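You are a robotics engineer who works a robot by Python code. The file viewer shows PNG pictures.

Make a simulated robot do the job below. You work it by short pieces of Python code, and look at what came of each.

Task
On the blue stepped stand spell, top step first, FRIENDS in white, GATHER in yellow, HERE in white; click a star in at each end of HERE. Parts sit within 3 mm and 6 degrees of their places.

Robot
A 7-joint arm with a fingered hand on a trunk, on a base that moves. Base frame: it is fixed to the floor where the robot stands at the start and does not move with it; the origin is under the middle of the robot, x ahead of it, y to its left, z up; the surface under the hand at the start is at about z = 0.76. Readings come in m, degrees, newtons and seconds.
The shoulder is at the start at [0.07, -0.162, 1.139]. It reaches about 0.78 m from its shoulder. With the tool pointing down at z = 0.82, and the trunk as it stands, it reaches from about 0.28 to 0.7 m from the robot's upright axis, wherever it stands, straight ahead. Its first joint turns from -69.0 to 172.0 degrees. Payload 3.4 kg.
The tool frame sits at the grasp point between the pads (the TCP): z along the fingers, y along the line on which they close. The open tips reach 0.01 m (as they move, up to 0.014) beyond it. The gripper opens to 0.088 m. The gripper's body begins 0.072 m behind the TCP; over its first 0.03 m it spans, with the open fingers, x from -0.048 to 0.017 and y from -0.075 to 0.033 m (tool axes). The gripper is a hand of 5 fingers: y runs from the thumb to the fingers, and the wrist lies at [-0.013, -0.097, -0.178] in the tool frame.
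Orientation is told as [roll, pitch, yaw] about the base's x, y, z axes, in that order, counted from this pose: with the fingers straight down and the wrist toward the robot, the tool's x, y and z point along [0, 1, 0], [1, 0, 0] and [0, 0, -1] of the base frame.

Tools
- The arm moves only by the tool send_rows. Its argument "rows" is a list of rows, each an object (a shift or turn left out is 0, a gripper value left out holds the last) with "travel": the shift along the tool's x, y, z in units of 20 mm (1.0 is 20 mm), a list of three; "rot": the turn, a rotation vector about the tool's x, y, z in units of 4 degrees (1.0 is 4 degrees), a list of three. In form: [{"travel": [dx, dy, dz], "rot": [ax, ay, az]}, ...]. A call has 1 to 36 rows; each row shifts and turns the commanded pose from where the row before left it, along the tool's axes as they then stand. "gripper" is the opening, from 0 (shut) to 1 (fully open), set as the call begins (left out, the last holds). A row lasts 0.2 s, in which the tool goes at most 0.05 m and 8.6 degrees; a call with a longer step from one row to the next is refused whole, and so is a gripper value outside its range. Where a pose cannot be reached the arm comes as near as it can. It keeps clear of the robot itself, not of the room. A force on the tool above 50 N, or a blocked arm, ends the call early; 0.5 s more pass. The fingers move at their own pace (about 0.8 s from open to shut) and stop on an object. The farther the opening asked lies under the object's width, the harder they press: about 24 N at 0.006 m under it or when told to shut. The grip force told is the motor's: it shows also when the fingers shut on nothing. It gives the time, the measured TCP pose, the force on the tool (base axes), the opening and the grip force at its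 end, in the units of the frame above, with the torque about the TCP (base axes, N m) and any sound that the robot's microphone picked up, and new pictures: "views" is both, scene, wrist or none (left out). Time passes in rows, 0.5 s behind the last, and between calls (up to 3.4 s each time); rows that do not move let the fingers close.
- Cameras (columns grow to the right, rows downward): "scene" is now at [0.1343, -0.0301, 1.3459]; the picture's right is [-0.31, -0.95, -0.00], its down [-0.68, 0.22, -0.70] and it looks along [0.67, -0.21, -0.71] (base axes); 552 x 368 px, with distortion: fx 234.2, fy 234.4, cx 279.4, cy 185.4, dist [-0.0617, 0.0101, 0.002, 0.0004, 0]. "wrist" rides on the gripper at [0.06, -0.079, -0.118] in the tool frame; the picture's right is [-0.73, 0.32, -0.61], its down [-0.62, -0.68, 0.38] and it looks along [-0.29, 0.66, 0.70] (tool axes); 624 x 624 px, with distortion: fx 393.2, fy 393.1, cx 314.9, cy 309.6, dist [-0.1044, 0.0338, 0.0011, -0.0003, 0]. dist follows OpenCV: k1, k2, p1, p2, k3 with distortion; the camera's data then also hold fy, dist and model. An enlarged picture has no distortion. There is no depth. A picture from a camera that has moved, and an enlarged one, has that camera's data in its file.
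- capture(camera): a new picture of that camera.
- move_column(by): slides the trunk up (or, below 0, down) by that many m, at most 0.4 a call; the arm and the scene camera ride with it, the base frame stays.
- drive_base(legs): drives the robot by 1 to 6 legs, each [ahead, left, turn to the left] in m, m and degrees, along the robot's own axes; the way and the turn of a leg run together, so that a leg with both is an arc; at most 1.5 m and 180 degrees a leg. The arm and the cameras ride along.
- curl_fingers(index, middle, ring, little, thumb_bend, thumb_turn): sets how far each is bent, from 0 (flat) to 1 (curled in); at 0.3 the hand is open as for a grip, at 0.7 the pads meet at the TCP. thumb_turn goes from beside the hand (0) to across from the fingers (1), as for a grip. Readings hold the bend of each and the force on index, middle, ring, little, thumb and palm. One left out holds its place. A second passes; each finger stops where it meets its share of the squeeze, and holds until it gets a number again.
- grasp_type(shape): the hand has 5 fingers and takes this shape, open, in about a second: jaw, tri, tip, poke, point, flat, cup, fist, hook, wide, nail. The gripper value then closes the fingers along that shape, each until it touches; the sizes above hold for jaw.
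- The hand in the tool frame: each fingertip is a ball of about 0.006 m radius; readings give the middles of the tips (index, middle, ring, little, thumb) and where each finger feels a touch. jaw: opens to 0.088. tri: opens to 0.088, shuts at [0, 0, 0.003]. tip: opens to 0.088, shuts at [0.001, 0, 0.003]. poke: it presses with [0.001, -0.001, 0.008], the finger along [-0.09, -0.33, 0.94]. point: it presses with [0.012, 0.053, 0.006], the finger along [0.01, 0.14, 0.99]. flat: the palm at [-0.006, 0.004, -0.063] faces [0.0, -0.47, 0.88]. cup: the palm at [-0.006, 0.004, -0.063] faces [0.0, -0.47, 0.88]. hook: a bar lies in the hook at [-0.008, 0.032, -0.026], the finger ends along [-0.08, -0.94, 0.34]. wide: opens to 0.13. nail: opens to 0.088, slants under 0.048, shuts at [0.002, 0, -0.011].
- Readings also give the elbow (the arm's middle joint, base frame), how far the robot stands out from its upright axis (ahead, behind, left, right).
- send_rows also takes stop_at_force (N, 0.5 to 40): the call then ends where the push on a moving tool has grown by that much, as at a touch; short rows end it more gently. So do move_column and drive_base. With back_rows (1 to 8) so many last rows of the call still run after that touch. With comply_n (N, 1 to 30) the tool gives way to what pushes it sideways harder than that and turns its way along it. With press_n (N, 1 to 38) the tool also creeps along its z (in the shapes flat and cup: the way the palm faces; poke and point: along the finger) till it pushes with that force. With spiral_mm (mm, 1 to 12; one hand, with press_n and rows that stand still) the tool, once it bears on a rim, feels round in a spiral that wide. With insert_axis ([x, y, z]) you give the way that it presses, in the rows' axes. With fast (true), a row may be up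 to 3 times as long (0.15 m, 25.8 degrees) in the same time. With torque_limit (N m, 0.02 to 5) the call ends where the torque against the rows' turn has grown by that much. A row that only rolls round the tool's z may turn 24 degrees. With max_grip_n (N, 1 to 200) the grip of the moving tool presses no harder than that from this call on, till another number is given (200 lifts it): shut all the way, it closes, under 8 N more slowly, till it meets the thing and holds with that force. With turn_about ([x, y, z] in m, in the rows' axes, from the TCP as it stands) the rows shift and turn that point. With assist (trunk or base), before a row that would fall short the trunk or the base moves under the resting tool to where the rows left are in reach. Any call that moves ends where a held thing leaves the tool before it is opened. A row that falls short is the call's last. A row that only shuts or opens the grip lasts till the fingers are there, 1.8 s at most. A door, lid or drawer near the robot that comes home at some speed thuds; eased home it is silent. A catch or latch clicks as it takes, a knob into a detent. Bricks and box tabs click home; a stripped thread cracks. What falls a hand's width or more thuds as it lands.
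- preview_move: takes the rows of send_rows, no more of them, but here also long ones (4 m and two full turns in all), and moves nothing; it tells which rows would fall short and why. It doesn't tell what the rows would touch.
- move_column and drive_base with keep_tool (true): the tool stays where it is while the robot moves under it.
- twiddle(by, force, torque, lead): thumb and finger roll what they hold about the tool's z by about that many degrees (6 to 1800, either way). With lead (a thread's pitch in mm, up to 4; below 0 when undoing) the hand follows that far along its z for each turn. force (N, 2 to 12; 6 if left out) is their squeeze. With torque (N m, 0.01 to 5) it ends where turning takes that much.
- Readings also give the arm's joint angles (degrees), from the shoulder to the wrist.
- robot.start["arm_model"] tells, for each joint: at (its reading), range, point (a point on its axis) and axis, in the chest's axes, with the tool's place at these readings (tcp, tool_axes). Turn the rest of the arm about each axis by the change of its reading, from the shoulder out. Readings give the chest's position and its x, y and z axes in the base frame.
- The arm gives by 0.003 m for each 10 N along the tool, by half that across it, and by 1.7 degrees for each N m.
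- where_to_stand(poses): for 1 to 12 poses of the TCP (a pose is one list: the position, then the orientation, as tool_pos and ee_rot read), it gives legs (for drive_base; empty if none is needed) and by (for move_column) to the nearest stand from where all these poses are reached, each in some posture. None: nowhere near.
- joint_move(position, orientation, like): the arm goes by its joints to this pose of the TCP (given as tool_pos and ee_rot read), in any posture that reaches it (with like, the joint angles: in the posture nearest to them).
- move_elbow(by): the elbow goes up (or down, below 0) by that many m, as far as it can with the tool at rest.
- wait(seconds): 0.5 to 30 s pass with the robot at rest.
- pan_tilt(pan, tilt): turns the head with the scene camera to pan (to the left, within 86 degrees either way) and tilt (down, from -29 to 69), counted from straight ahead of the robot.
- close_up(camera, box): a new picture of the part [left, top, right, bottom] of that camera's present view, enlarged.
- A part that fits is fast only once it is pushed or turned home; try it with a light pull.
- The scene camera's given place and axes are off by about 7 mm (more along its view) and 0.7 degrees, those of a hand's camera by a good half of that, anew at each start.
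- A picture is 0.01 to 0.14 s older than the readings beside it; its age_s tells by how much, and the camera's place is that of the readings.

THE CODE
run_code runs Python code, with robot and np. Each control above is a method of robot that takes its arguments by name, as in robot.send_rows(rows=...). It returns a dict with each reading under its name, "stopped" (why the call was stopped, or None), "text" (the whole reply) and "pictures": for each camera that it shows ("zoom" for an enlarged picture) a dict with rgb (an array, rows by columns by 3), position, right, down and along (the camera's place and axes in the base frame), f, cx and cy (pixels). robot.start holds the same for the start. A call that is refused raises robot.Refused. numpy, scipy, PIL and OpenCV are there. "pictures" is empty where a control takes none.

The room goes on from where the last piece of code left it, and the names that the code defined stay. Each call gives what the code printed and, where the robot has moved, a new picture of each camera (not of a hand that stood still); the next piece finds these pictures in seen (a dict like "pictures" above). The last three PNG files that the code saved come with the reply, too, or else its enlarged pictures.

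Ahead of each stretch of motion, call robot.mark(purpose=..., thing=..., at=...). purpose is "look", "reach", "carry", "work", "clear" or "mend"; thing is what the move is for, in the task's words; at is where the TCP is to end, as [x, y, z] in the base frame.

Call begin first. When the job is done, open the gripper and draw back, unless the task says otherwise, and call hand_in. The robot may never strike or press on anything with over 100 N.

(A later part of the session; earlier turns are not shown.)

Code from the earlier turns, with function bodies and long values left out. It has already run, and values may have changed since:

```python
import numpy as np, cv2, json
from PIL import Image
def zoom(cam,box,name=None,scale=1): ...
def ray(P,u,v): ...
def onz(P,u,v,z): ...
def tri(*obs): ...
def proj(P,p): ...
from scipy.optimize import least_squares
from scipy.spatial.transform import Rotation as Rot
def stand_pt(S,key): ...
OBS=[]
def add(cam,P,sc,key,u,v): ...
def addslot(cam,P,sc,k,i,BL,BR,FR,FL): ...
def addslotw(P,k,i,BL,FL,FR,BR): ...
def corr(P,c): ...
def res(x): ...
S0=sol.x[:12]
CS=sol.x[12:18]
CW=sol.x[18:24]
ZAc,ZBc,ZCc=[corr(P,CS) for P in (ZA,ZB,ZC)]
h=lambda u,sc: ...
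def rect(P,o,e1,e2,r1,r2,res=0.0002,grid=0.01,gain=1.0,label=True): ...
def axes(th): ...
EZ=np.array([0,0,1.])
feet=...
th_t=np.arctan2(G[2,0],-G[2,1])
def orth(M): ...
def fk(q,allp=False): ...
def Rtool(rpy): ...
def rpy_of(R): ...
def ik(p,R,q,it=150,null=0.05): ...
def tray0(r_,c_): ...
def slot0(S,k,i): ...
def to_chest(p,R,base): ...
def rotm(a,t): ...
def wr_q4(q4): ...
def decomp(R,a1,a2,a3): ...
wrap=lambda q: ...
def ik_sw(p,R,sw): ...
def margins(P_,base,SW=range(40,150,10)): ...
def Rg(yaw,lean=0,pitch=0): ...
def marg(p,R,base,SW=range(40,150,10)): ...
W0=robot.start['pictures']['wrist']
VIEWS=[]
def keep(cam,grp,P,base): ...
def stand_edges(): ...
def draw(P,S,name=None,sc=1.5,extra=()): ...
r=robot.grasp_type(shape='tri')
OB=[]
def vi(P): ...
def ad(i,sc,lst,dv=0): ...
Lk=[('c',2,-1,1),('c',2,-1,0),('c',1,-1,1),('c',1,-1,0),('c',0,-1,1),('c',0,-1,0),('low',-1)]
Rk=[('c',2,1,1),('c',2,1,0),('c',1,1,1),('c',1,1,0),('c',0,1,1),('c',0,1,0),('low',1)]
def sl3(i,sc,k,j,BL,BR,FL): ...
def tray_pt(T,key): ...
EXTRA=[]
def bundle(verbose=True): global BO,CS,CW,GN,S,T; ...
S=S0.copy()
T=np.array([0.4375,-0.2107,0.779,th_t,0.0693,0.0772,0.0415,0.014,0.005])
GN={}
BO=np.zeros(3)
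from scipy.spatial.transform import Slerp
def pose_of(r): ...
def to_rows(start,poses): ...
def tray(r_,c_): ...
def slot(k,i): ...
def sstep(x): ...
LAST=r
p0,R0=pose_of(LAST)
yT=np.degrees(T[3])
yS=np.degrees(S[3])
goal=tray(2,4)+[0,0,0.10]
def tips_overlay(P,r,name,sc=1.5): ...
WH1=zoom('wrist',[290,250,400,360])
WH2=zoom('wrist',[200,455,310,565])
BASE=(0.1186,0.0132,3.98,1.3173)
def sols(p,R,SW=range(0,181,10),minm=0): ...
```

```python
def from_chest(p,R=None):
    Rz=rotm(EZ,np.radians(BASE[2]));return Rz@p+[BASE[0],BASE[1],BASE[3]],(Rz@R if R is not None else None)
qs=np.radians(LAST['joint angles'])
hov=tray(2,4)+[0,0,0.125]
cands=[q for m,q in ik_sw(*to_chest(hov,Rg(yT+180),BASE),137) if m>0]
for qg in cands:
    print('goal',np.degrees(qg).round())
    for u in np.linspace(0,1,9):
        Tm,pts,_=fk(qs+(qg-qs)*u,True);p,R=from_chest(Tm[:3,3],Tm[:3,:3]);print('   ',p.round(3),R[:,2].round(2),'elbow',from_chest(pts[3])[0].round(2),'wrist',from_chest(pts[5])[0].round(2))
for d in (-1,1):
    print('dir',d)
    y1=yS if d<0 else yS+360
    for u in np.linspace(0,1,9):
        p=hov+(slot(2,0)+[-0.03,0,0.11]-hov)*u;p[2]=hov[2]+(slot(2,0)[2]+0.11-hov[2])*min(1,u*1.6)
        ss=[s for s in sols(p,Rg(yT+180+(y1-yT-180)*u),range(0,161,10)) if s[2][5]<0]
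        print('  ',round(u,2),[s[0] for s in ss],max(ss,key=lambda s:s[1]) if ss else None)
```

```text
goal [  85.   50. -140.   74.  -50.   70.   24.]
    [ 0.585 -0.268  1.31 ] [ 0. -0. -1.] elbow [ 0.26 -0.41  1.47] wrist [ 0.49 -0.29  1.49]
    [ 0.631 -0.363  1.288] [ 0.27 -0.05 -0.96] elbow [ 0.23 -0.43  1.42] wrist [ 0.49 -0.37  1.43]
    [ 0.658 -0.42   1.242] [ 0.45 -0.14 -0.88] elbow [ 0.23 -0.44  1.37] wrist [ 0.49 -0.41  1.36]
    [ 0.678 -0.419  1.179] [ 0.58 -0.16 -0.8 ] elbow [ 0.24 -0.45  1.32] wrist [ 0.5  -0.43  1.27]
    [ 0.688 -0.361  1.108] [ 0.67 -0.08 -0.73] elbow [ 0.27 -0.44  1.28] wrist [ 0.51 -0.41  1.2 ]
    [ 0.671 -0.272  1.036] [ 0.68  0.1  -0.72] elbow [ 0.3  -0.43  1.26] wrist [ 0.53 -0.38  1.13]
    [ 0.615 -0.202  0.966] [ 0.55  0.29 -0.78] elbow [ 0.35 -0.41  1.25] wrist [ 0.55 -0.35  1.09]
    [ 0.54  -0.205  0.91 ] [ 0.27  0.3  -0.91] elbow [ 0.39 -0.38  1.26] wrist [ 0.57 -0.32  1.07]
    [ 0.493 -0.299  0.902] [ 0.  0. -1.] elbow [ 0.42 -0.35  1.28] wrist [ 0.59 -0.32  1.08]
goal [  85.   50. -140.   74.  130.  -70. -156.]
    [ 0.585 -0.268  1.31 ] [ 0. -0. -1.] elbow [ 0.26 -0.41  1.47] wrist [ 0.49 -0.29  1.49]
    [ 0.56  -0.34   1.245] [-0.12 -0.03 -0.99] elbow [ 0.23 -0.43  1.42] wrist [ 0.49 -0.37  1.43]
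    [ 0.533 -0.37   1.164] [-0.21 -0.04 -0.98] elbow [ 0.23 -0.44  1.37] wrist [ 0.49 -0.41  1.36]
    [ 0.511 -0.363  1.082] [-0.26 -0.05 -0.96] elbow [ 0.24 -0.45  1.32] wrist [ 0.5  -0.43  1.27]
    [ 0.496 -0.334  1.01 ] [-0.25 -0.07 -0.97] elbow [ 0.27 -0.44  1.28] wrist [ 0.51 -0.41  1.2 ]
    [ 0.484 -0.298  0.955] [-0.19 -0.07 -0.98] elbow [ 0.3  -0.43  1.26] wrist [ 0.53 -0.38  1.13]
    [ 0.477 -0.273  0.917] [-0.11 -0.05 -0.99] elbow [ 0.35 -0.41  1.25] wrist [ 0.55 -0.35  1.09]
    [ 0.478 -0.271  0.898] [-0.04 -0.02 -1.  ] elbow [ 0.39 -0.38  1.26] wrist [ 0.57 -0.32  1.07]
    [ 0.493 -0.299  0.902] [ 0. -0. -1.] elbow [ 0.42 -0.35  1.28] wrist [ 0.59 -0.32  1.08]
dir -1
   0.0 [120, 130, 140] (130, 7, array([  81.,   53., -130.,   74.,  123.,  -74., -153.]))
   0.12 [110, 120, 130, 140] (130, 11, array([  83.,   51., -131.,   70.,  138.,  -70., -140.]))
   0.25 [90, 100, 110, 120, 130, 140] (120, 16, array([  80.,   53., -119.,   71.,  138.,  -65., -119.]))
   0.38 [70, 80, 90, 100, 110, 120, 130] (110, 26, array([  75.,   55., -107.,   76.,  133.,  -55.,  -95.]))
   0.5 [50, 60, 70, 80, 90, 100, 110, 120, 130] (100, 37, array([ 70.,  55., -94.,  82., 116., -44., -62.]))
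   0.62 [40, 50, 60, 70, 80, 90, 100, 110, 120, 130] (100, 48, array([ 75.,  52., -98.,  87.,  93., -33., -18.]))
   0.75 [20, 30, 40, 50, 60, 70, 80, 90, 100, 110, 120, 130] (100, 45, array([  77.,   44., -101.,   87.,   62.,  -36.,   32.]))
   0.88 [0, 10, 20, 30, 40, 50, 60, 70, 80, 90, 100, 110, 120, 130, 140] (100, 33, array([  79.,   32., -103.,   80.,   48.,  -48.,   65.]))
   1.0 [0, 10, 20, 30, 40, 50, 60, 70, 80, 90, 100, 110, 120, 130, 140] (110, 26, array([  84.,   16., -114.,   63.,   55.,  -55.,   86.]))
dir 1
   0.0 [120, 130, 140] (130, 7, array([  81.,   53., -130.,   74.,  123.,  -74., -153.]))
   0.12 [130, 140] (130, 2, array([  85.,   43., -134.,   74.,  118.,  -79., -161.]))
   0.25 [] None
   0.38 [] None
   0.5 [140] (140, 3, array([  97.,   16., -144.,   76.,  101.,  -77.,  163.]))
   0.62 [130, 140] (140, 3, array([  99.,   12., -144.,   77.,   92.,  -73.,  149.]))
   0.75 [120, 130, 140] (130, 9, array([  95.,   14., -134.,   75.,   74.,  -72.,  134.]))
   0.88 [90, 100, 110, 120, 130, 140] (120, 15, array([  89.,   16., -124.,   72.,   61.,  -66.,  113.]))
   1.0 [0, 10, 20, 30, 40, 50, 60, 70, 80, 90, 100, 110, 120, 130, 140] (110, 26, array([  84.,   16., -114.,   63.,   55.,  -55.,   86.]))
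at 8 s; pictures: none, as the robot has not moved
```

```python
fl=lambda a:[float(x) for x in a]
robot.mark(purpose='reach',thing='white F',at=fl(hov))
r=robot.joint_move(position=fl(hov),orientation=[0,0,float(yT+180)],like=[83,51,-136,74,127,-71,-155]);LAST=r
print(r['text'],hov,yT+180)
```

```text
clock: 12.1
tool_pos: [0.4939, -0.2996, 0.902]
ee_rot: [-0.1, -0.2, 162.5]
contact_force: [0.6, -0.3, 0.8]
wrist_torque: [0.01, 0.01, 0.0]
width: 0.0863
gripper_force: 0.0
shape: tri
bend: [0.31, 0.3, 0.95, 0.96, 0.3, 0.97]
finger forces: [0.1, 0.0, 0.0, 0.0, 0.1, 0.0]
fingertips: [[0.0068, 0.049, 0.0022], [-0.0071, 0.0496, 0.0027], [-0.0221, -0.0064, -0.0461], [-0.0302, -0.0072, -0.0514], [0.0002, -0.0502, 0.0007]]
joint angles: [81.1, 53.9, -129.2, 75.2, 122.2, -74.9, -151.6]
elbow: [0.4105, -0.3649, 1.2684]
trunk travel left (down, up): [-0.804, 0.136]
robot x, y, heading: [0.117, 0.0163, 4.2]
stands out: [0.498, 0.261, 0.261, 0.472]
chest position: [0.1178, 0.0139, 1.3155]
chest axes: [[0.9976, 0.0694, -0.0006], [-0.0694, 0.9976, 0.0022], [0.0008, -0.0021, 1.0]]
head pan, tilt: [-22.0, 59.9] [ 0.4934 -0.2993  0.9019] 162.44594723177406
at 12 s; pictures: scene, wrist
```

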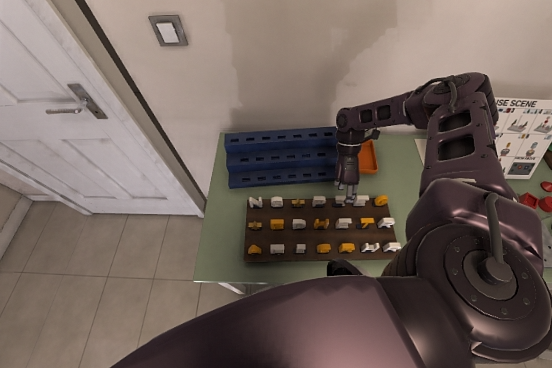

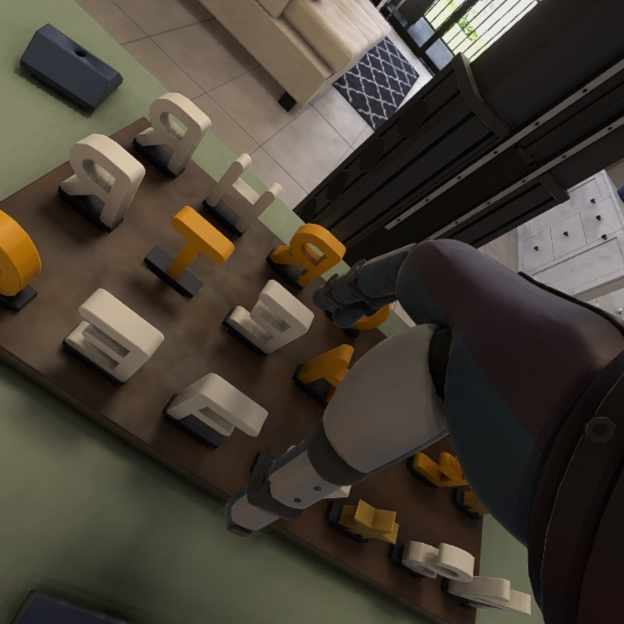

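```python
def tray_edges(cells=None):
    E=[]
    for r_ in range(3):
        for c_ in range(7):
            if cells and (r_,c_) not in cells: continue
            c=[tray_pt(T,('f',r_,c_,sd,bk,1)) for sd,bk in [(-1,0),(1,0),(1,1),(-1,1)]]
            E+=[(c[j],c[(j+1)%4]) for j in range(4)]
            E+=[(x,x-EZ*T[8]) for x in c]
    return E
n0=len(VIEWS);print(n0)
for box in ([140,345,290,495],[120,180,270,330],[30,80,220,270]): keep('w','w3',zoom('wrist',box),1)
for j in range(3): draw(corr(VIEWS[n0+j]['P'],CW),S,'d%d.png'%(j+1),1.5,tray_edges())
```

```text
23
at 12 s; pictures: d1.png, d2.png, d3.png
```

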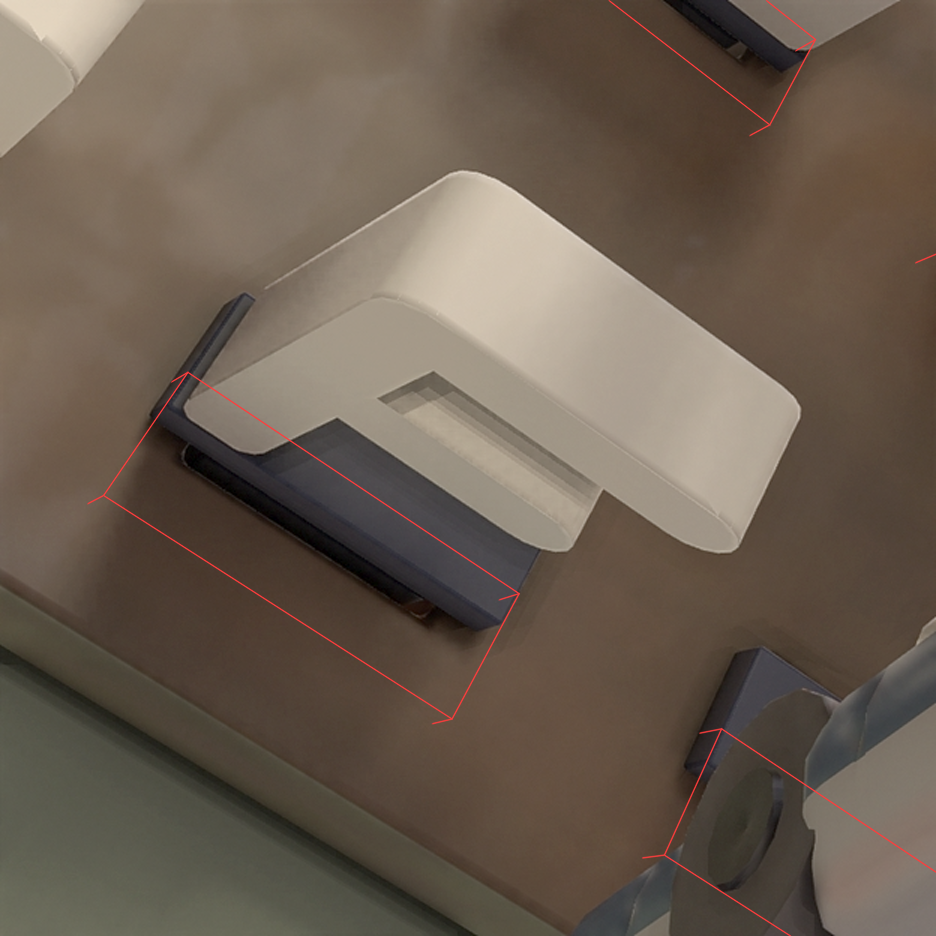

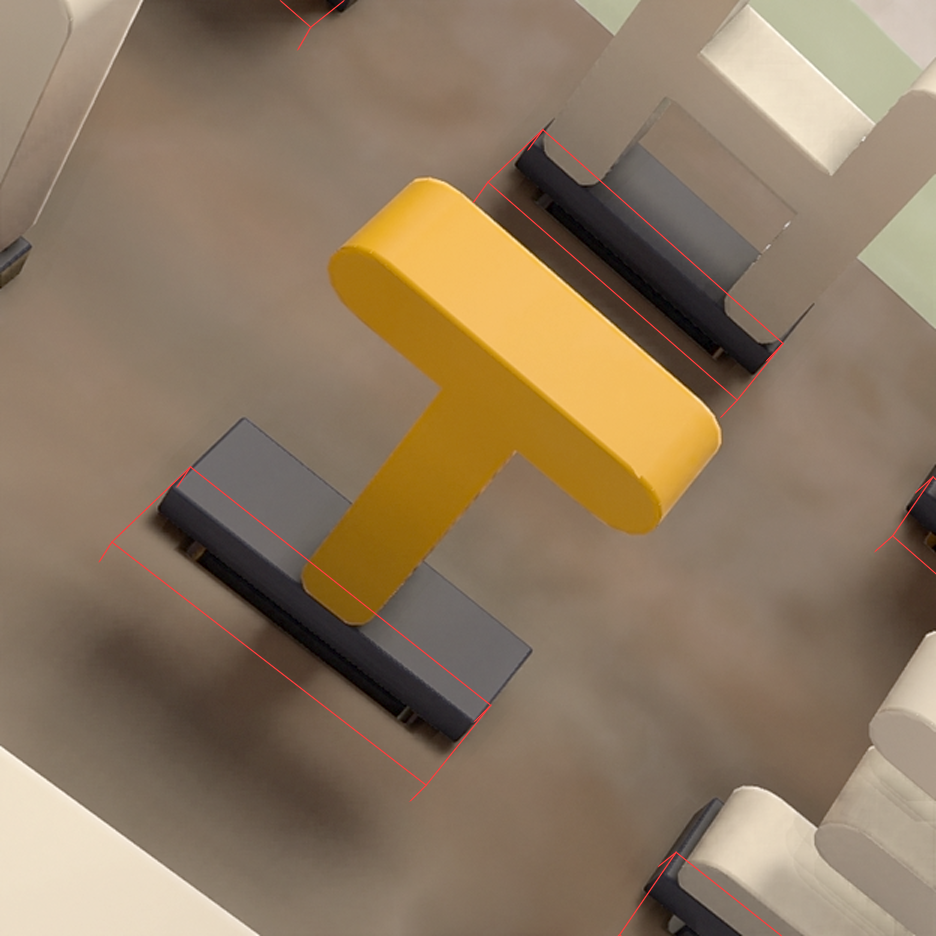

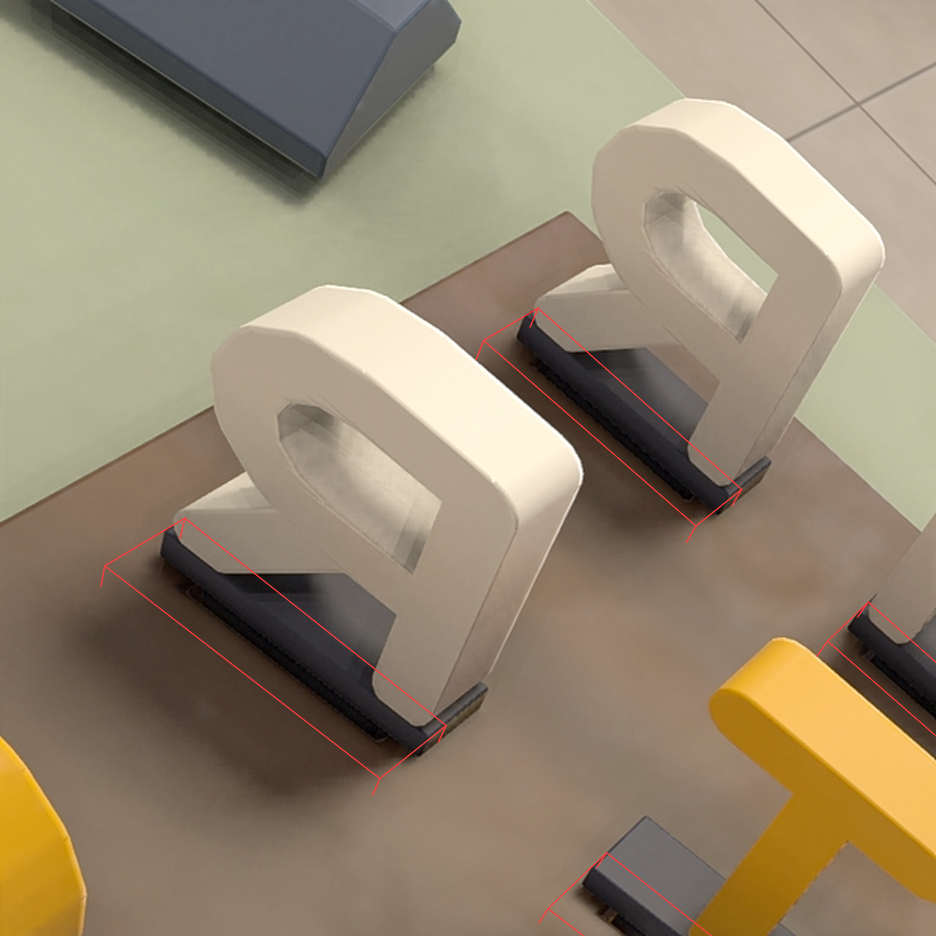

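```python
ad(23,1.5,[(('f',2,4,1,0,1),(255,298)),(('f',2,4,1,0,0),(243,293)),(('f',2,4,1,1,1),(168,409)),(('f',2,4,1,1,0),(151,415)),(('f',2,4,-1,1,1),(500,623)),(('f',2,4,-1,1,0),(481,631)),(('f',2,3,1,0,1),(761,648)),(('f',2,3,1,0,0),(737,652)),(('f',2,3,1,1,0),(685,769)),(('f',1,4,-1,1,0),(784,72))])
ad(24,1.5,[(('f',1,5,1,0,1),(244,418)),(('f',1,5,1,1,1),(172,487)),(('f',1,5,1,1,0),(158,509)),(('f',1,5,-1,0,1),(532,651)),(('f',1,5,-1,1,1),(474,722)),(('f',1,5,-1,1,0),(457,743)),(('f',0,5,1,1,0),(515,165)),(('f',0,5,-1,1,0),(754,374)),(('f',1,4,1,1,0),(644,889)),(('f',1,4,1,0,0),(713,799))])
ad(25,1.5,[(('f',1,6,1,1,1),(165,531)),(('f',1,6,1,1,0),(161,552)),(('f',1,6,-1,1,1),(427,738)),(('f',1,6,-1,1,0),(418,756)),(('f',1,6,-1,0,1),(488,686)),(('f',0,6,1,1,0),(516,336)),(('f',0,6,-1,1,0),(719,515)),(('f',0,6,-1,0,1),(771,458))])
pT,RT=np.array([0.5842,-0.2701,1.3078]),Rtool([0.1,0.1,4.0])
print(RT.T@(WH1['position']-pT)); p_,R_=pose_of(LAST);print(R_.T@(VIEWS[23]['P']['position']-p_))
def tipres(S_,T_,cw):
    r=[]
    for P,t,uv,sg in [(WH1,[0.0068,0.049,0.0022],(197,271),0.0006),(WH1,[-0.0071,0.0496,0.0027],(311,374),0.0006),(WH2,[0.0002,-0.0502,0.0007],(270,322),0.001)]:
        c=pT+RT@t;r+=list((proj(corr(P,cw),c)[0]-uv)*np.linalg.norm(c-P['position'])/P['f']/sg)
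    return r
bundle();print(np.round(tipres(S,T,CW),1))
EXTRA[:]=[tipres];bundle();print(np.round(tipres(S,T,CW),1))
for j in range(2): draw(corr(VIEWS[n0+j]['P'],CW+GN['w3']),S,'d%d.png'%(j+1),1.5,tray_edges())
```

```text
[ 0.0587 -0.0796 -0.1185]
[ 0.0602 -0.0781 -0.1183]
S [ 0.6336 -0.1551  0.7598 -0.2379  0.407   0.0545  0.0242  0.0461  0.0558  0.0295  0.0155  0.0196] -13.631986145441418 sd [0.0009 0.0007 0.0026 0.0035]
T [ 0.4353 -0.2085  0.779  -0.3078  0.0697  0.0777  0.0416  0.014   0.0048] -17.63499787189302 sd [0.0007 0.0006 0.0025 0.0035]
CS [  4.3367   3.0208 -12.5706] [-0.3058 -0.1505  0.441 ]
CW [-1.2387 -0.3179 -4.8178] [-0.2586  0.2515 -0.2692] sd [1.4079 1.0233 1.7944]
BO [0.001  0.0003 0.0016]
rms 0.7102761794757239 max 3.4457929864616994
s0 [ 0.2  0.1 -0.3] [-0.01  0.04  0.02]
s1 [-0.  0. -0.] [-0.01 -0.02  0.01]
s2 [-0.1 -0.   0.3] [ 0.01 -0.03 -0.02]
w0 [ 0.2 -0.3  0.2] [0.04 0.05 0.05]
w1 [-0.2  0.1  0.1] [-0.03 -0.03 -0.09]
w2 [-0.   0.1 -0.4] [-0.01  0.01  0.01]
w3 [-0.   0.1 -0.1] [-0.02 -0.    0.  ]
[ 2.4 -5.9  2.1 -6.5  2.5 -4.6]
S [ 0.6329 -0.1546  0.7622 -0.2346  0.4073  0.0546  0.0242  0.046   0.0558  0.0295  0.0155  0.0196] -13.443016876204723 sd [0.0009 0.0007 0.0015 0.0033]
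T [ 0.4345 -0.2086  0.7819 -0.3043  0.0697  0.0777  0.0416  0.014   0.0049] -17.437154935659905 sd [0.0007 0.0007 0.0013 0.0034]
CS [  4.9105   1.0945 -15.4386] [-0.3671 -0.2628  0.2809]
CW [ 0.6933 -3.1844 -6.7357] [-0.2317  0.1338 -0.4464] sd [0.4967 0.6058 0.9665]
BO [ 0.0004 -0.0006  0.0013]
rms 0.7173436284264443 max 3.473310605166289
s0 [ 0.1 -0.1 -0.1] [0.02 0.   0.02]
s1 [-0.1  0.  -0.1] [-0.01 -0.02  0.  ]
s2 [0.1 0.1 0.1] [-0.02  0.02 -0.02]
w0 [ 0.2 -0.   0.1] [0.04 0.04 0.06]
w1 [-0.2  0.1  0.1] [-0.02 -0.04 -0.08]
w2 [ 0.   0.6 -0.5] [-0.05  0.01  0.  ]
w3 [ 0.2  0.9 -0.1] [-0.07  0.01 -0.01]
[-0.2 -0.9 -0.7 -1.6  0.8 -2.6]
at 12 s; pictures: d1.png, d2.png
```

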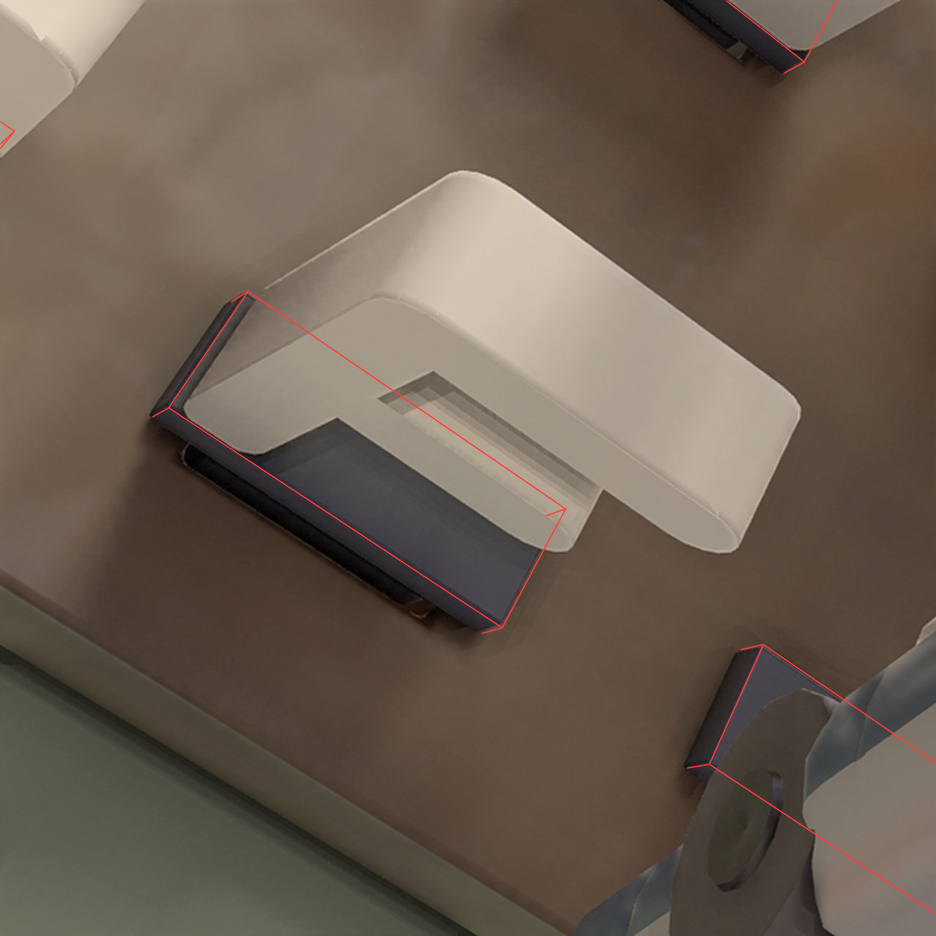

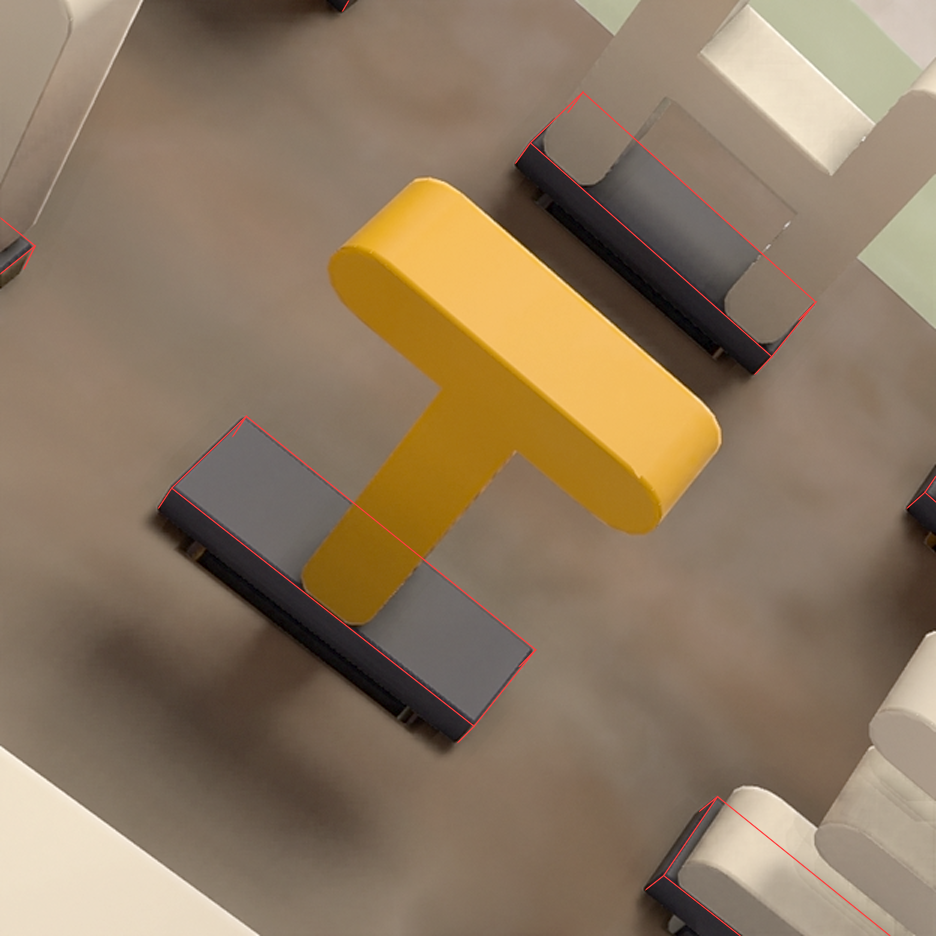

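```python
p_,R_=pose_of(robot.start)
CAMP=R_.T@(W0['position']-p_);CAMR=R_.T@orth(np.stack([W0['right'],W0['down'],W0['along']],1));print(CAMP,CAMR.T)
def tool_from_cam(P):
    R=orth(np.stack([P['right'],P['down'],P['along']],1))@CAMR.T;return np.array(P['position'])-R@CAMP,R
pT,RT=tool_from_cam(WH1);print(pT,rpy_of(RT))
x=tool_from_cam(VIEWS[23]['P']);print(x[0],rpy_of(x[1]))
x=tool_from_cam(seen['wrist']);print(x[0],rpy_of(x[1]))
print(robot.capture(camera='wrist').keys())
bundle();print(np.round(tipres(S,T,CW),1))
es,et=axes(T[3])
Pc=corr(VIEWS[23]['P'],CW+GN['w3']);Pt=corr(VIEWS[24]['P'],CW+GN['w3'])
ims=[rect(Pc,tray(2,4)+et*0.0065,-es,EZ,(-0.03,0.03),(-0.015,0.07),res=0.0001),rect(Pt,tray(1,5)+et*0.0065,-es,EZ,(-0.03,0.03),(-0.015,0.07),res=0.0001)]
Image.fromarray(np.hstack(ims)).save('r1.png')
Image.fromarray(np.hstack([rect(Pc,tray(2,4)+EZ*0.059,-es,-et,(-0.03,0.03),(-0.02,0.02),res=0.0001),rect(Pt,tray(1,5)+EZ*0.059,-es,-et,(-0.03,0.03),(-0.02,0.02),res=0.0001)])).save('r2.png')
```

```text
[ 0.0603 -0.0787 -0.1178] [[-0.7259  0.3242 -0.6066]
 [-0.6236 -0.6822  0.3817]
 [-0.2901  0.6553  0.6974]]
[ 0.5838 -0.2717  1.3087] [ 0.1161 -0.1157  3.9951]
[ 0.4932 -0.2995  0.9024] [ -0.0653  -0.1815 162.5943]
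[ 0.4932 -0.2995  0.9024] [ -0.0653  -0.1815 162.5943]
dict_keys(['stopped', 'text', 'taken', 'pictures'])
S [ 0.6333 -0.1549  0.7643 -0.2366  0.407   0.0545  0.0242  0.046   0.0558  0.0295  0.0154  0.0196] -13.558640470446559 sd [0.0008 0.0007 0.0015 0.0033]
T [ 0.4349 -0.2086  0.7837 -0.3064  0.0697  0.0777  0.0416  0.014   0.0048] -17.554299082660176 sd [0.0006 0.0006 0.0012 0.0033]
CS [  4.7502   0.1504 -16.1935] [-0.3372 -0.2032  0.3734]
CW [ 1.9076 -2.947  -7.7616] [-0.2647  0.1822 -0.3444] sd [0.4969 0.5691 0.9395]
BO [0.0009 0.     0.0014]
rms 0.7135188960048889 max 3.458557553931972
s0 [ 0.2 -0.1 -0. ] [0.02 0.03 0.02]
s1 [-0.1  0.1 -0.1] [-0.02 -0.02  0.  ]
s2 [-0.   0.1  0. ] [-0.01 -0.01 -0.02]
w0 [ 0.2 -0.2  0. ] [0.03 0.04 0.05]
w1 [-0.3  0.1  0.1] [-0.03 -0.04 -0.09]
w2 [-0.1  0.3 -0.4] [-0.03  0.    0.01]
w3 [-0.   0.4 -0.2] [-0.04 -0.   -0.  ]
[ 0.2 -0.1 -0.2 -0.8  1.2 -2.1]
at 12 s; pictures: r1.png, r2.png
```

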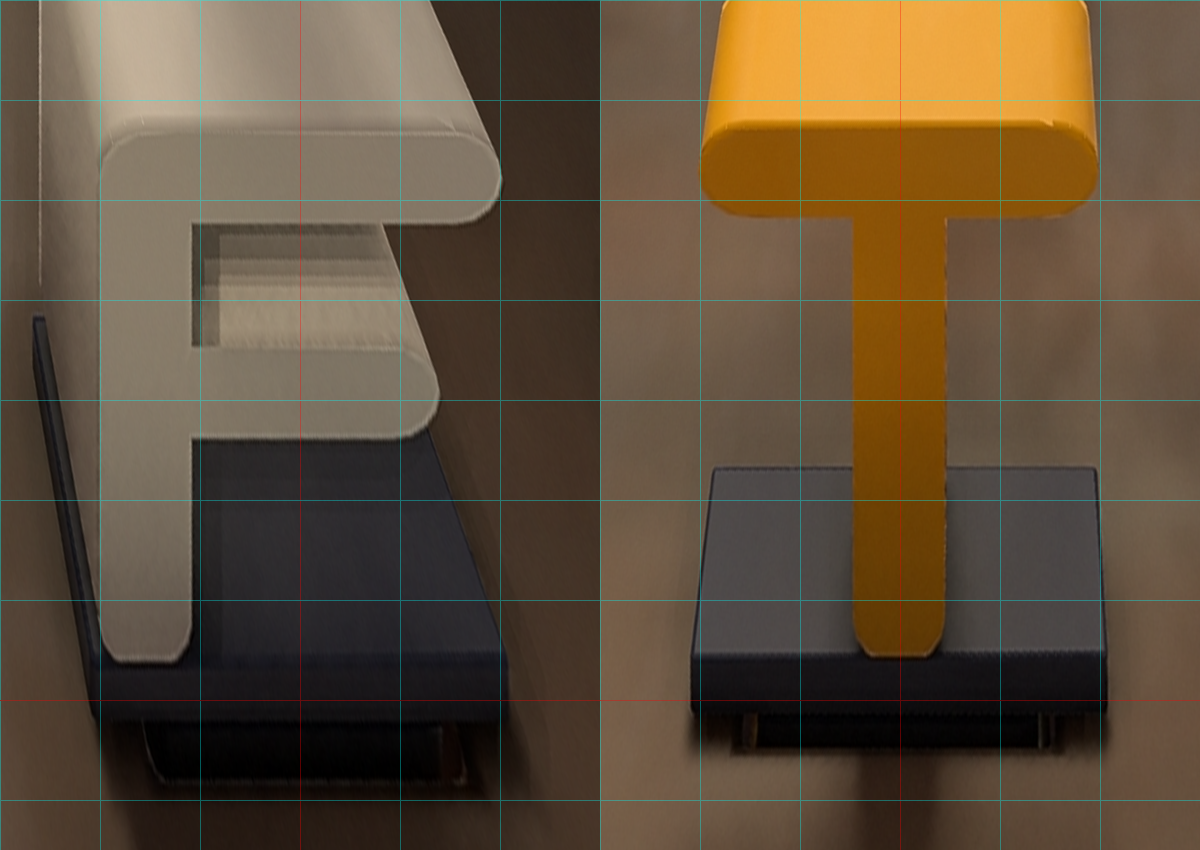

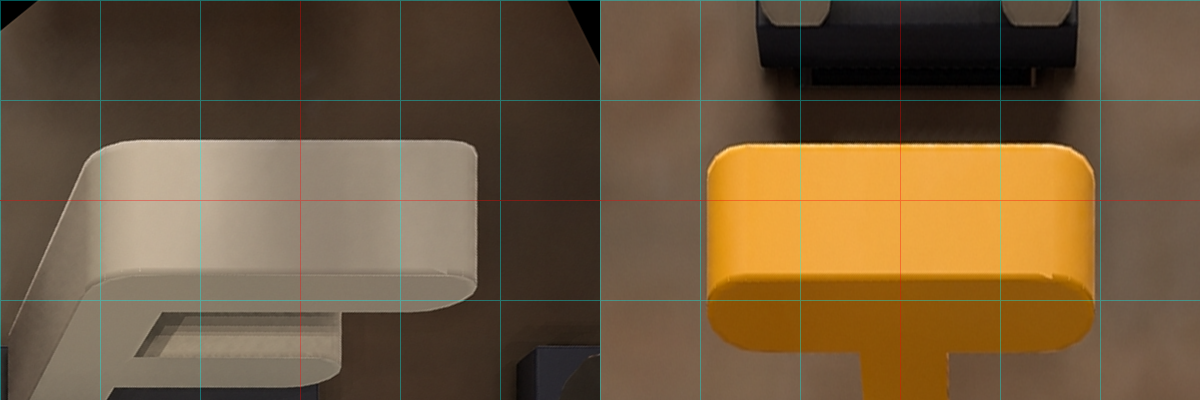

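```python
CMD=(hov.copy(),Rg(162.44594723177406))
LOG=[]
def brief(r):
    p,R=pose_of(r)
    s='t=%.1f pos %s rot %s err(mm) %s F %s w %.4f gf %s ff %s stop %s'%(r['clock'],p,np.array(r['ee_rot']),((p-CMD[0])*1e3).round(1),r['contact_force'],r['width'],r['gripper_force'],r['finger forces'],r['stopped'])
    extra=[l for l in r['text'].split('\n') if not l.startswith(('clock','tool_pos','ee_rot','contact_force','width','gripper_force','shape','finger forces','elbow','trunk travel','robot x','stands out','chest','head pan','bend'))]
    print(s+'\n    '+'\n    '.join(extra))
def go(poses,quiet=False,**kw):
    global CMD,LAST
    rows=to_rows(CMD,poses);r=robot.send_rows(rows=rows,**kw);LAST=r
    CMD=(np.array(poses[-1][0]).copy(),poses[-1][1].copy());LOG.append((CMD,r))
    if not quiet: brief(r)
    if r['stopped']: CMD=pose_of(r)
    return r
def line(a,b,n,ease=True):
    sl=Slerp([0,1],Rot.from_matrix([a[1],b[1]]));out=[]
    for k in range(1,n+1):
        u=k/n;u=0.4*u+0.6*sstep(u) if ease else u
        out.append((a[0]+(b[0]-a[0])*u,sl(u).as_matrix()))
    return out
yT=np.degrees(T[3]);yS=np.degrees(S[3])
g=(tray(2,4)+[0,0,0.0555],Rg(yT+180))
print(robot.preview_move(rows=to_rows(CMD,line(CMD,g,5)))['text'])
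robot.mark(purpose='reach',thing='white F',at=fl(g[0]))
r=go(line(CMD,g,5),gripper=0.38)
Zg=zoom('wrist',[200,300,380,480]);tips_overlay(corr(Zg,CW),r,'t1.png',1.5)
```

```text
every row is in reach
fingertips at the last pose, as now bent (base frame): [[0.439, -0.29, 0.837], [0.442, -0.277, 0.836], [0.5, -0.28, 0.885], [0.504, -0.272, 0.89], [0.536, -0.314, 0.838]]
t=13.6 pos [ 0.4878 -0.2985  0.8391] rot [ -0.1  -0.3 162.5] err(mm) [-0.2 -0.1 -0.1] F [-0.4, 0.4, 0.2] w 0.0300 gf 0.1 ff [0.0, 0.0, 0.1, 0.0, 0.0, 0.0] stop None
    wrist_torque: [0.0, -0.03, 0.01]
    fingertips: [[0.0071, 0.0196, 0.0025], [-0.0065, 0.021, 0.0036], [-0.0214, -0.0058, -0.0464], [-0.0305, -0.0067, -0.0533], [0.0001, -0.0179, 0.0016]]
    joint angles: [69.8, 47.2, -127.8, 62.8, 125.6, -70.2, -158.3]
    joints allow a turn about the tool's z of: [160.0, -50.0]
at 14 s; pictures: scene, wrist, t1.png
```

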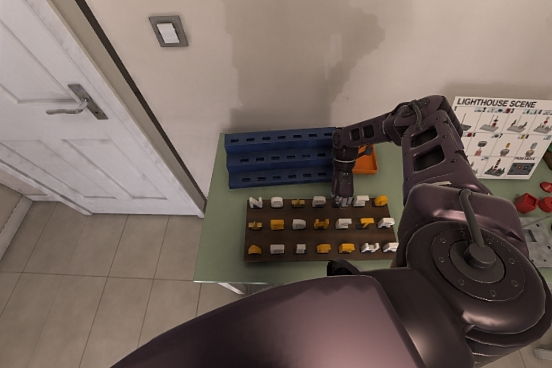

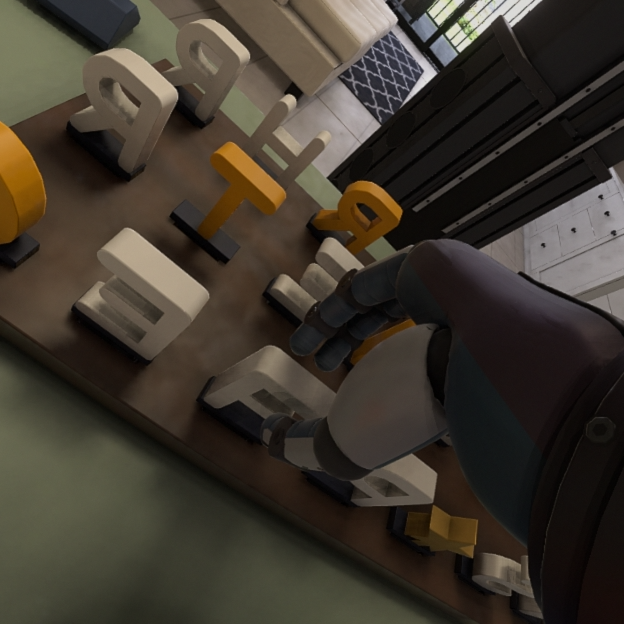

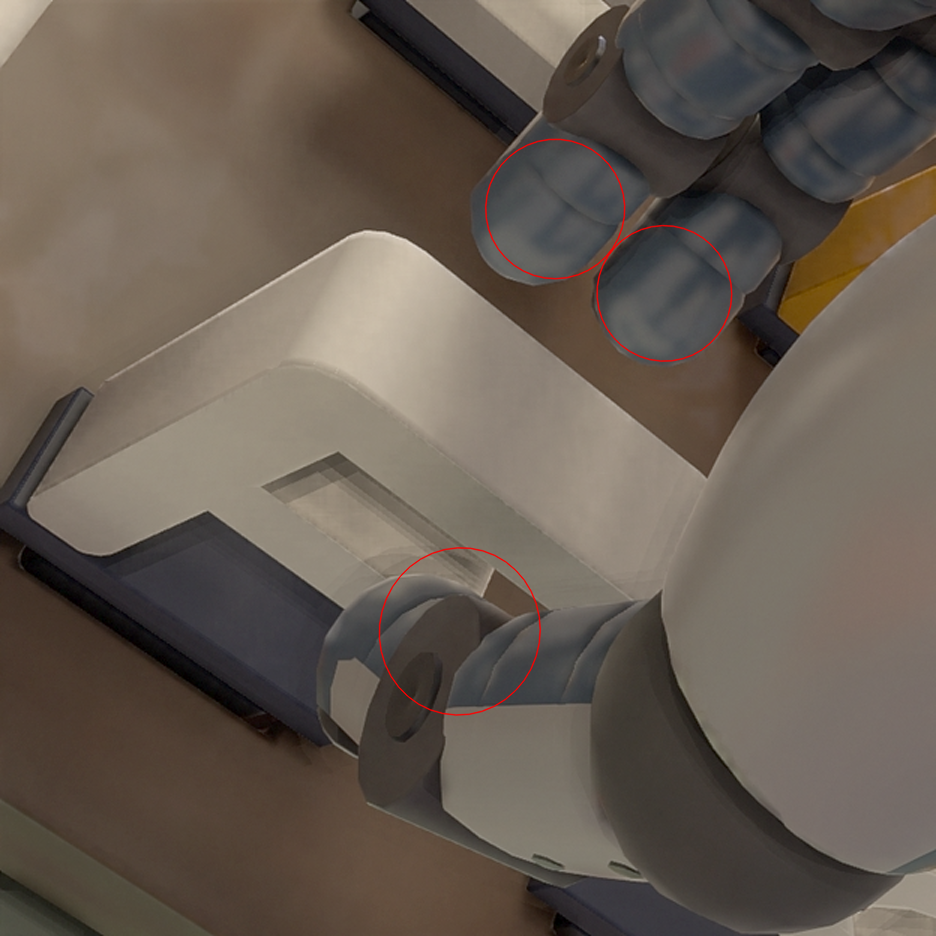

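```python
keep('w','w4',zoom('wrist',[40,30,300,290]),1);keep('w','w4',zoom('wrist',[180,320,330,470]),1)
r=go([CMD],gripper=0.0,max_grip_n=15)
Zg=zoom('wrist',[200,300,380,480]);tips_overlay(corr(Zg,CW),r,'t1.png',1.5)
draw(corr(VIEWS[-2]['P'],CW),S,'d1.png',1.5,tray_edges());print(len(VIEWS)-2)
```

```text
t=15.5 pos [ 0.4879 -0.2986  0.8393] rot [ -0.1  -0.2 162.5] err(mm) [-0.1 -0.2  0.1] F [-0.2, 0.6, 0.2] w 0.0084 gf 15.1 ff [7.4, 7.3, 0.0, 0.0, 14.3, 0.1] stop None
    mean force: [-0.03, 0.05, 0.35]
    wrist_torque: [0.04, 0.0, -0.02]
    fingertips: [[0.0084, 0.0095, 0.0026], [-0.0079, 0.0091, 0.0033], [-0.0218, -0.0061, -0.0502], [-0.0303, -0.0071, -0.0561], [-0.0003, -0.0117, 0.0017]]
    touch: [[0.008, 0.0048, 0.0024], [-0.0083, 0.005, 0.003], -, -, [0.0002, -0.0091, 0.0024]]
    joint angles: [69.8, 47.2, -127.8, 62.9, 125.5, -70.2, -158.3]
    joints allow a turn about the tool's z of: [160.0, -50.0]
26
at 15 s; pictures: scene, wrist, t1.png, d1.png
```

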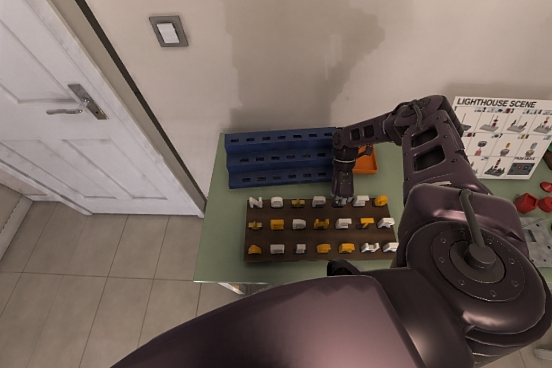

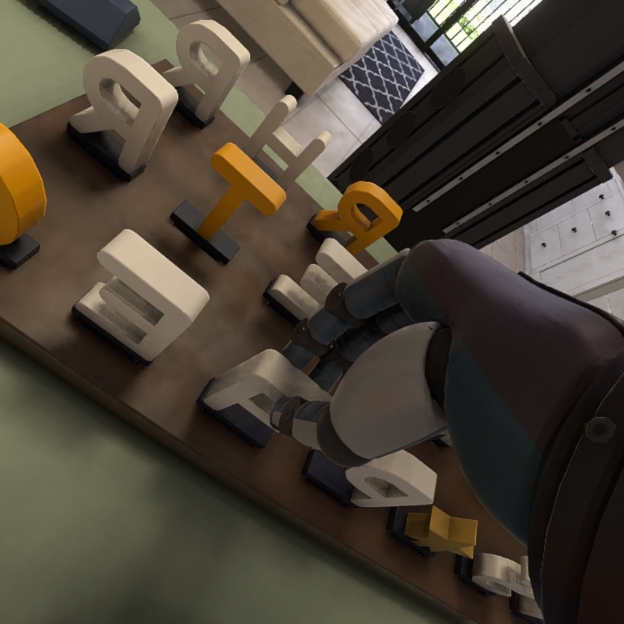

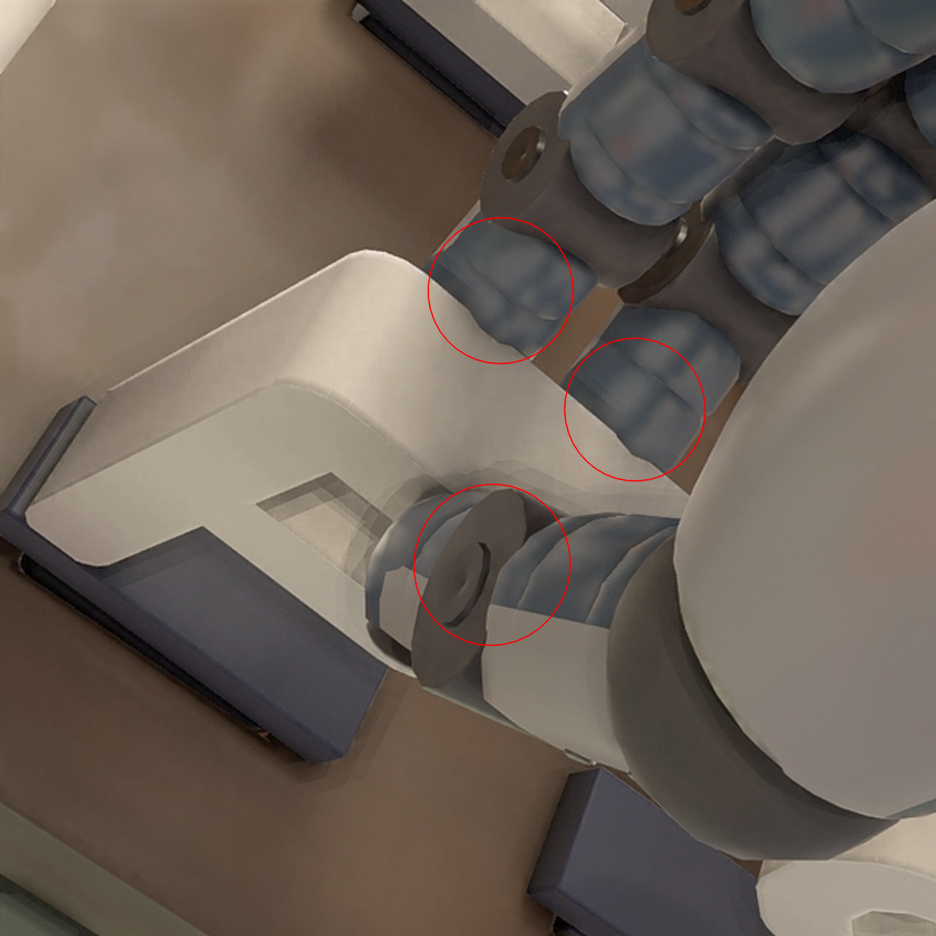

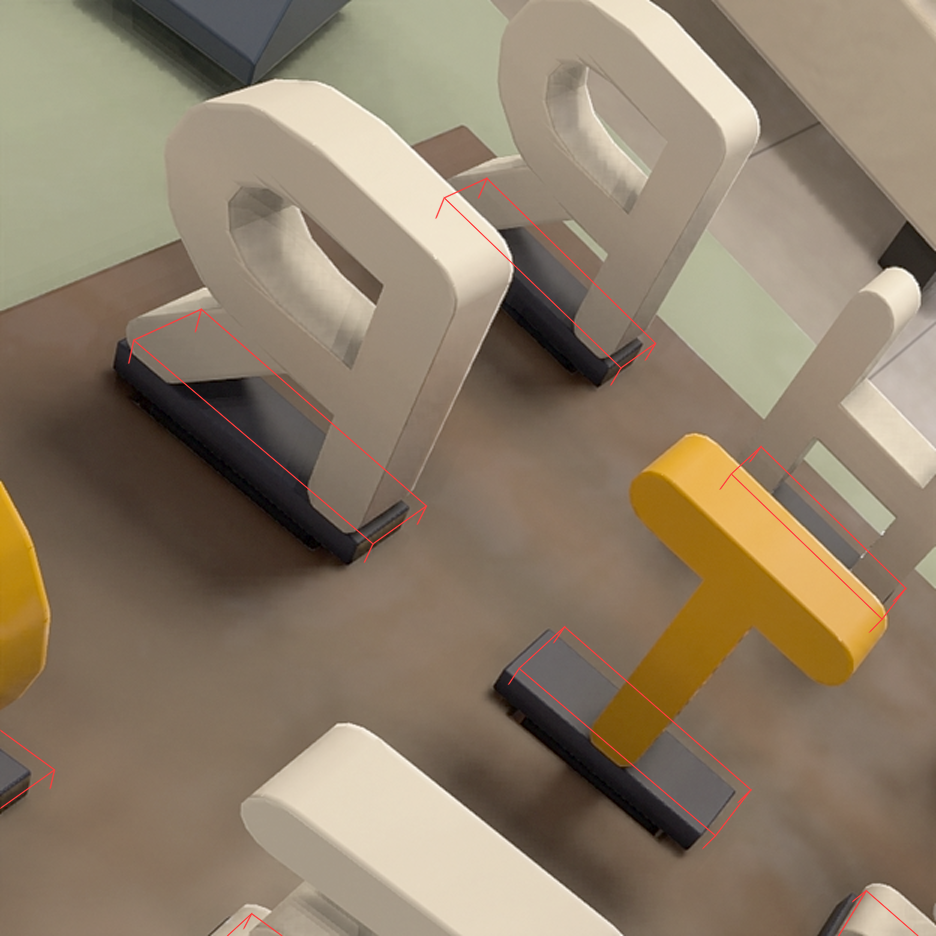

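```python
for i in (26,27):
    x=tool_from_cam(VIEWS[i]['P']);print(x[0],rpy_of(x[1]))
x=tool_from_cam(Zg);print(x[0],rpy_of(x[1]),CMD[0],rpy_of(CMD[1]))
ad(26,1.5,[(('f',1,6,1,1,1),(118,343)),(('f',1,6,1,1,0),(112,367)),(('f',1,6,-1,1,1),(356,541)),(('f',1,6,-1,1,0),(348,564)),(('f',1,6,-1,0,1),(408,503)),(('f',0,6,-1,1,1),(606,366)),(('f',0,6,-1,1,0),(597,387)),(('f',0,6,-1,0,1),(643,341)),
(('f',1,5,1,0,1),(549,630)),(('f',1,5,1,1,1),(503,671)),(('f',1,5,1,1,0),(492,688)),(('f',1,5,-1,0,1),(736,793)),(('f',1,5,-1,1,1),(702,834)),(('f',1,5,-1,1,0),(688,850))])
draw(corr(VIEWS[27]['P'],CW),S,'d1.png',1.5,tray_edges())
EXTRA[:]=[];bundle();print(np.round(tipres(S,T,CW),1))
draw(corr(VIEWS[27]['P'],CW+GN['w4']),S,'d2.png',1.5,tray_edges());tips_overlay(corr(Zg,CW),r,'t1.png',1.5)
```

```text
[ 0.4886 -0.2996  0.8386] [ -0.1131  -0.3215 162.4684]
[ 0.4886 -0.2996  0.8386] [ -0.1131  -0.3215 162.4684]
[ 0.4886 -0.2996  0.8388] [ -0.0945  -0.298  162.4794] [ 0.488  -0.2984  0.8392] [  0.       0.     162.4457]
S [ 0.634  -0.1551  0.7583 -0.2376  0.4079  0.0546  0.0242  0.0461  0.0559  0.0296  0.0155  0.0196] -13.614129645211227 sd [0.0008 0.0007 0.0026 0.0035]
T [ 0.4353 -0.2087  0.7775 -0.3073  0.0698  0.0779  0.0416  0.014   0.005 ] -17.60977863181892 sd [0.0006 0.0006 0.0024 0.0035]
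CS [  4.2453   3.4924 -12.7903] [-0.303  -0.1562  0.432 ]
CW [-0.8376 -0.4878 -4.3662] [-0.2841  0.208  -0.2743] sd [1.3903 0.9968 1.7561]
BO [0.0008 0.0001 0.0018]
rms 0.7118173879240957 max 3.5315192646844804
s0 [ 0.2  0.1 -0.2] [-0.01  0.04  0.02]
s1 [-0.  0. -0.] [-0.01 -0.02  0.01]
s2 [-0.1 -0.1  0.2] [ 0.01 -0.03 -0.02]
w0 [ 0.1 -0.3  0.3] [0.04 0.05 0.04]
w1 [-0.2  0.1  0.1] [-0.02 -0.03 -0.09]
w2 [ 0.   0.1 -0.4] [ 0.    0.01 -0.  ]
w3 [-0.9  0.3 -0.2] [-0.04 -0.07 -0.01]
w4 [ 0.9 -0.3  0.1] [0.   0.05 0.03]
[ 4.7 -4.3  4.6 -4.9  3.6 -2.9]
at 15 s; pictures: d1.png, d2.png, t1.png
```

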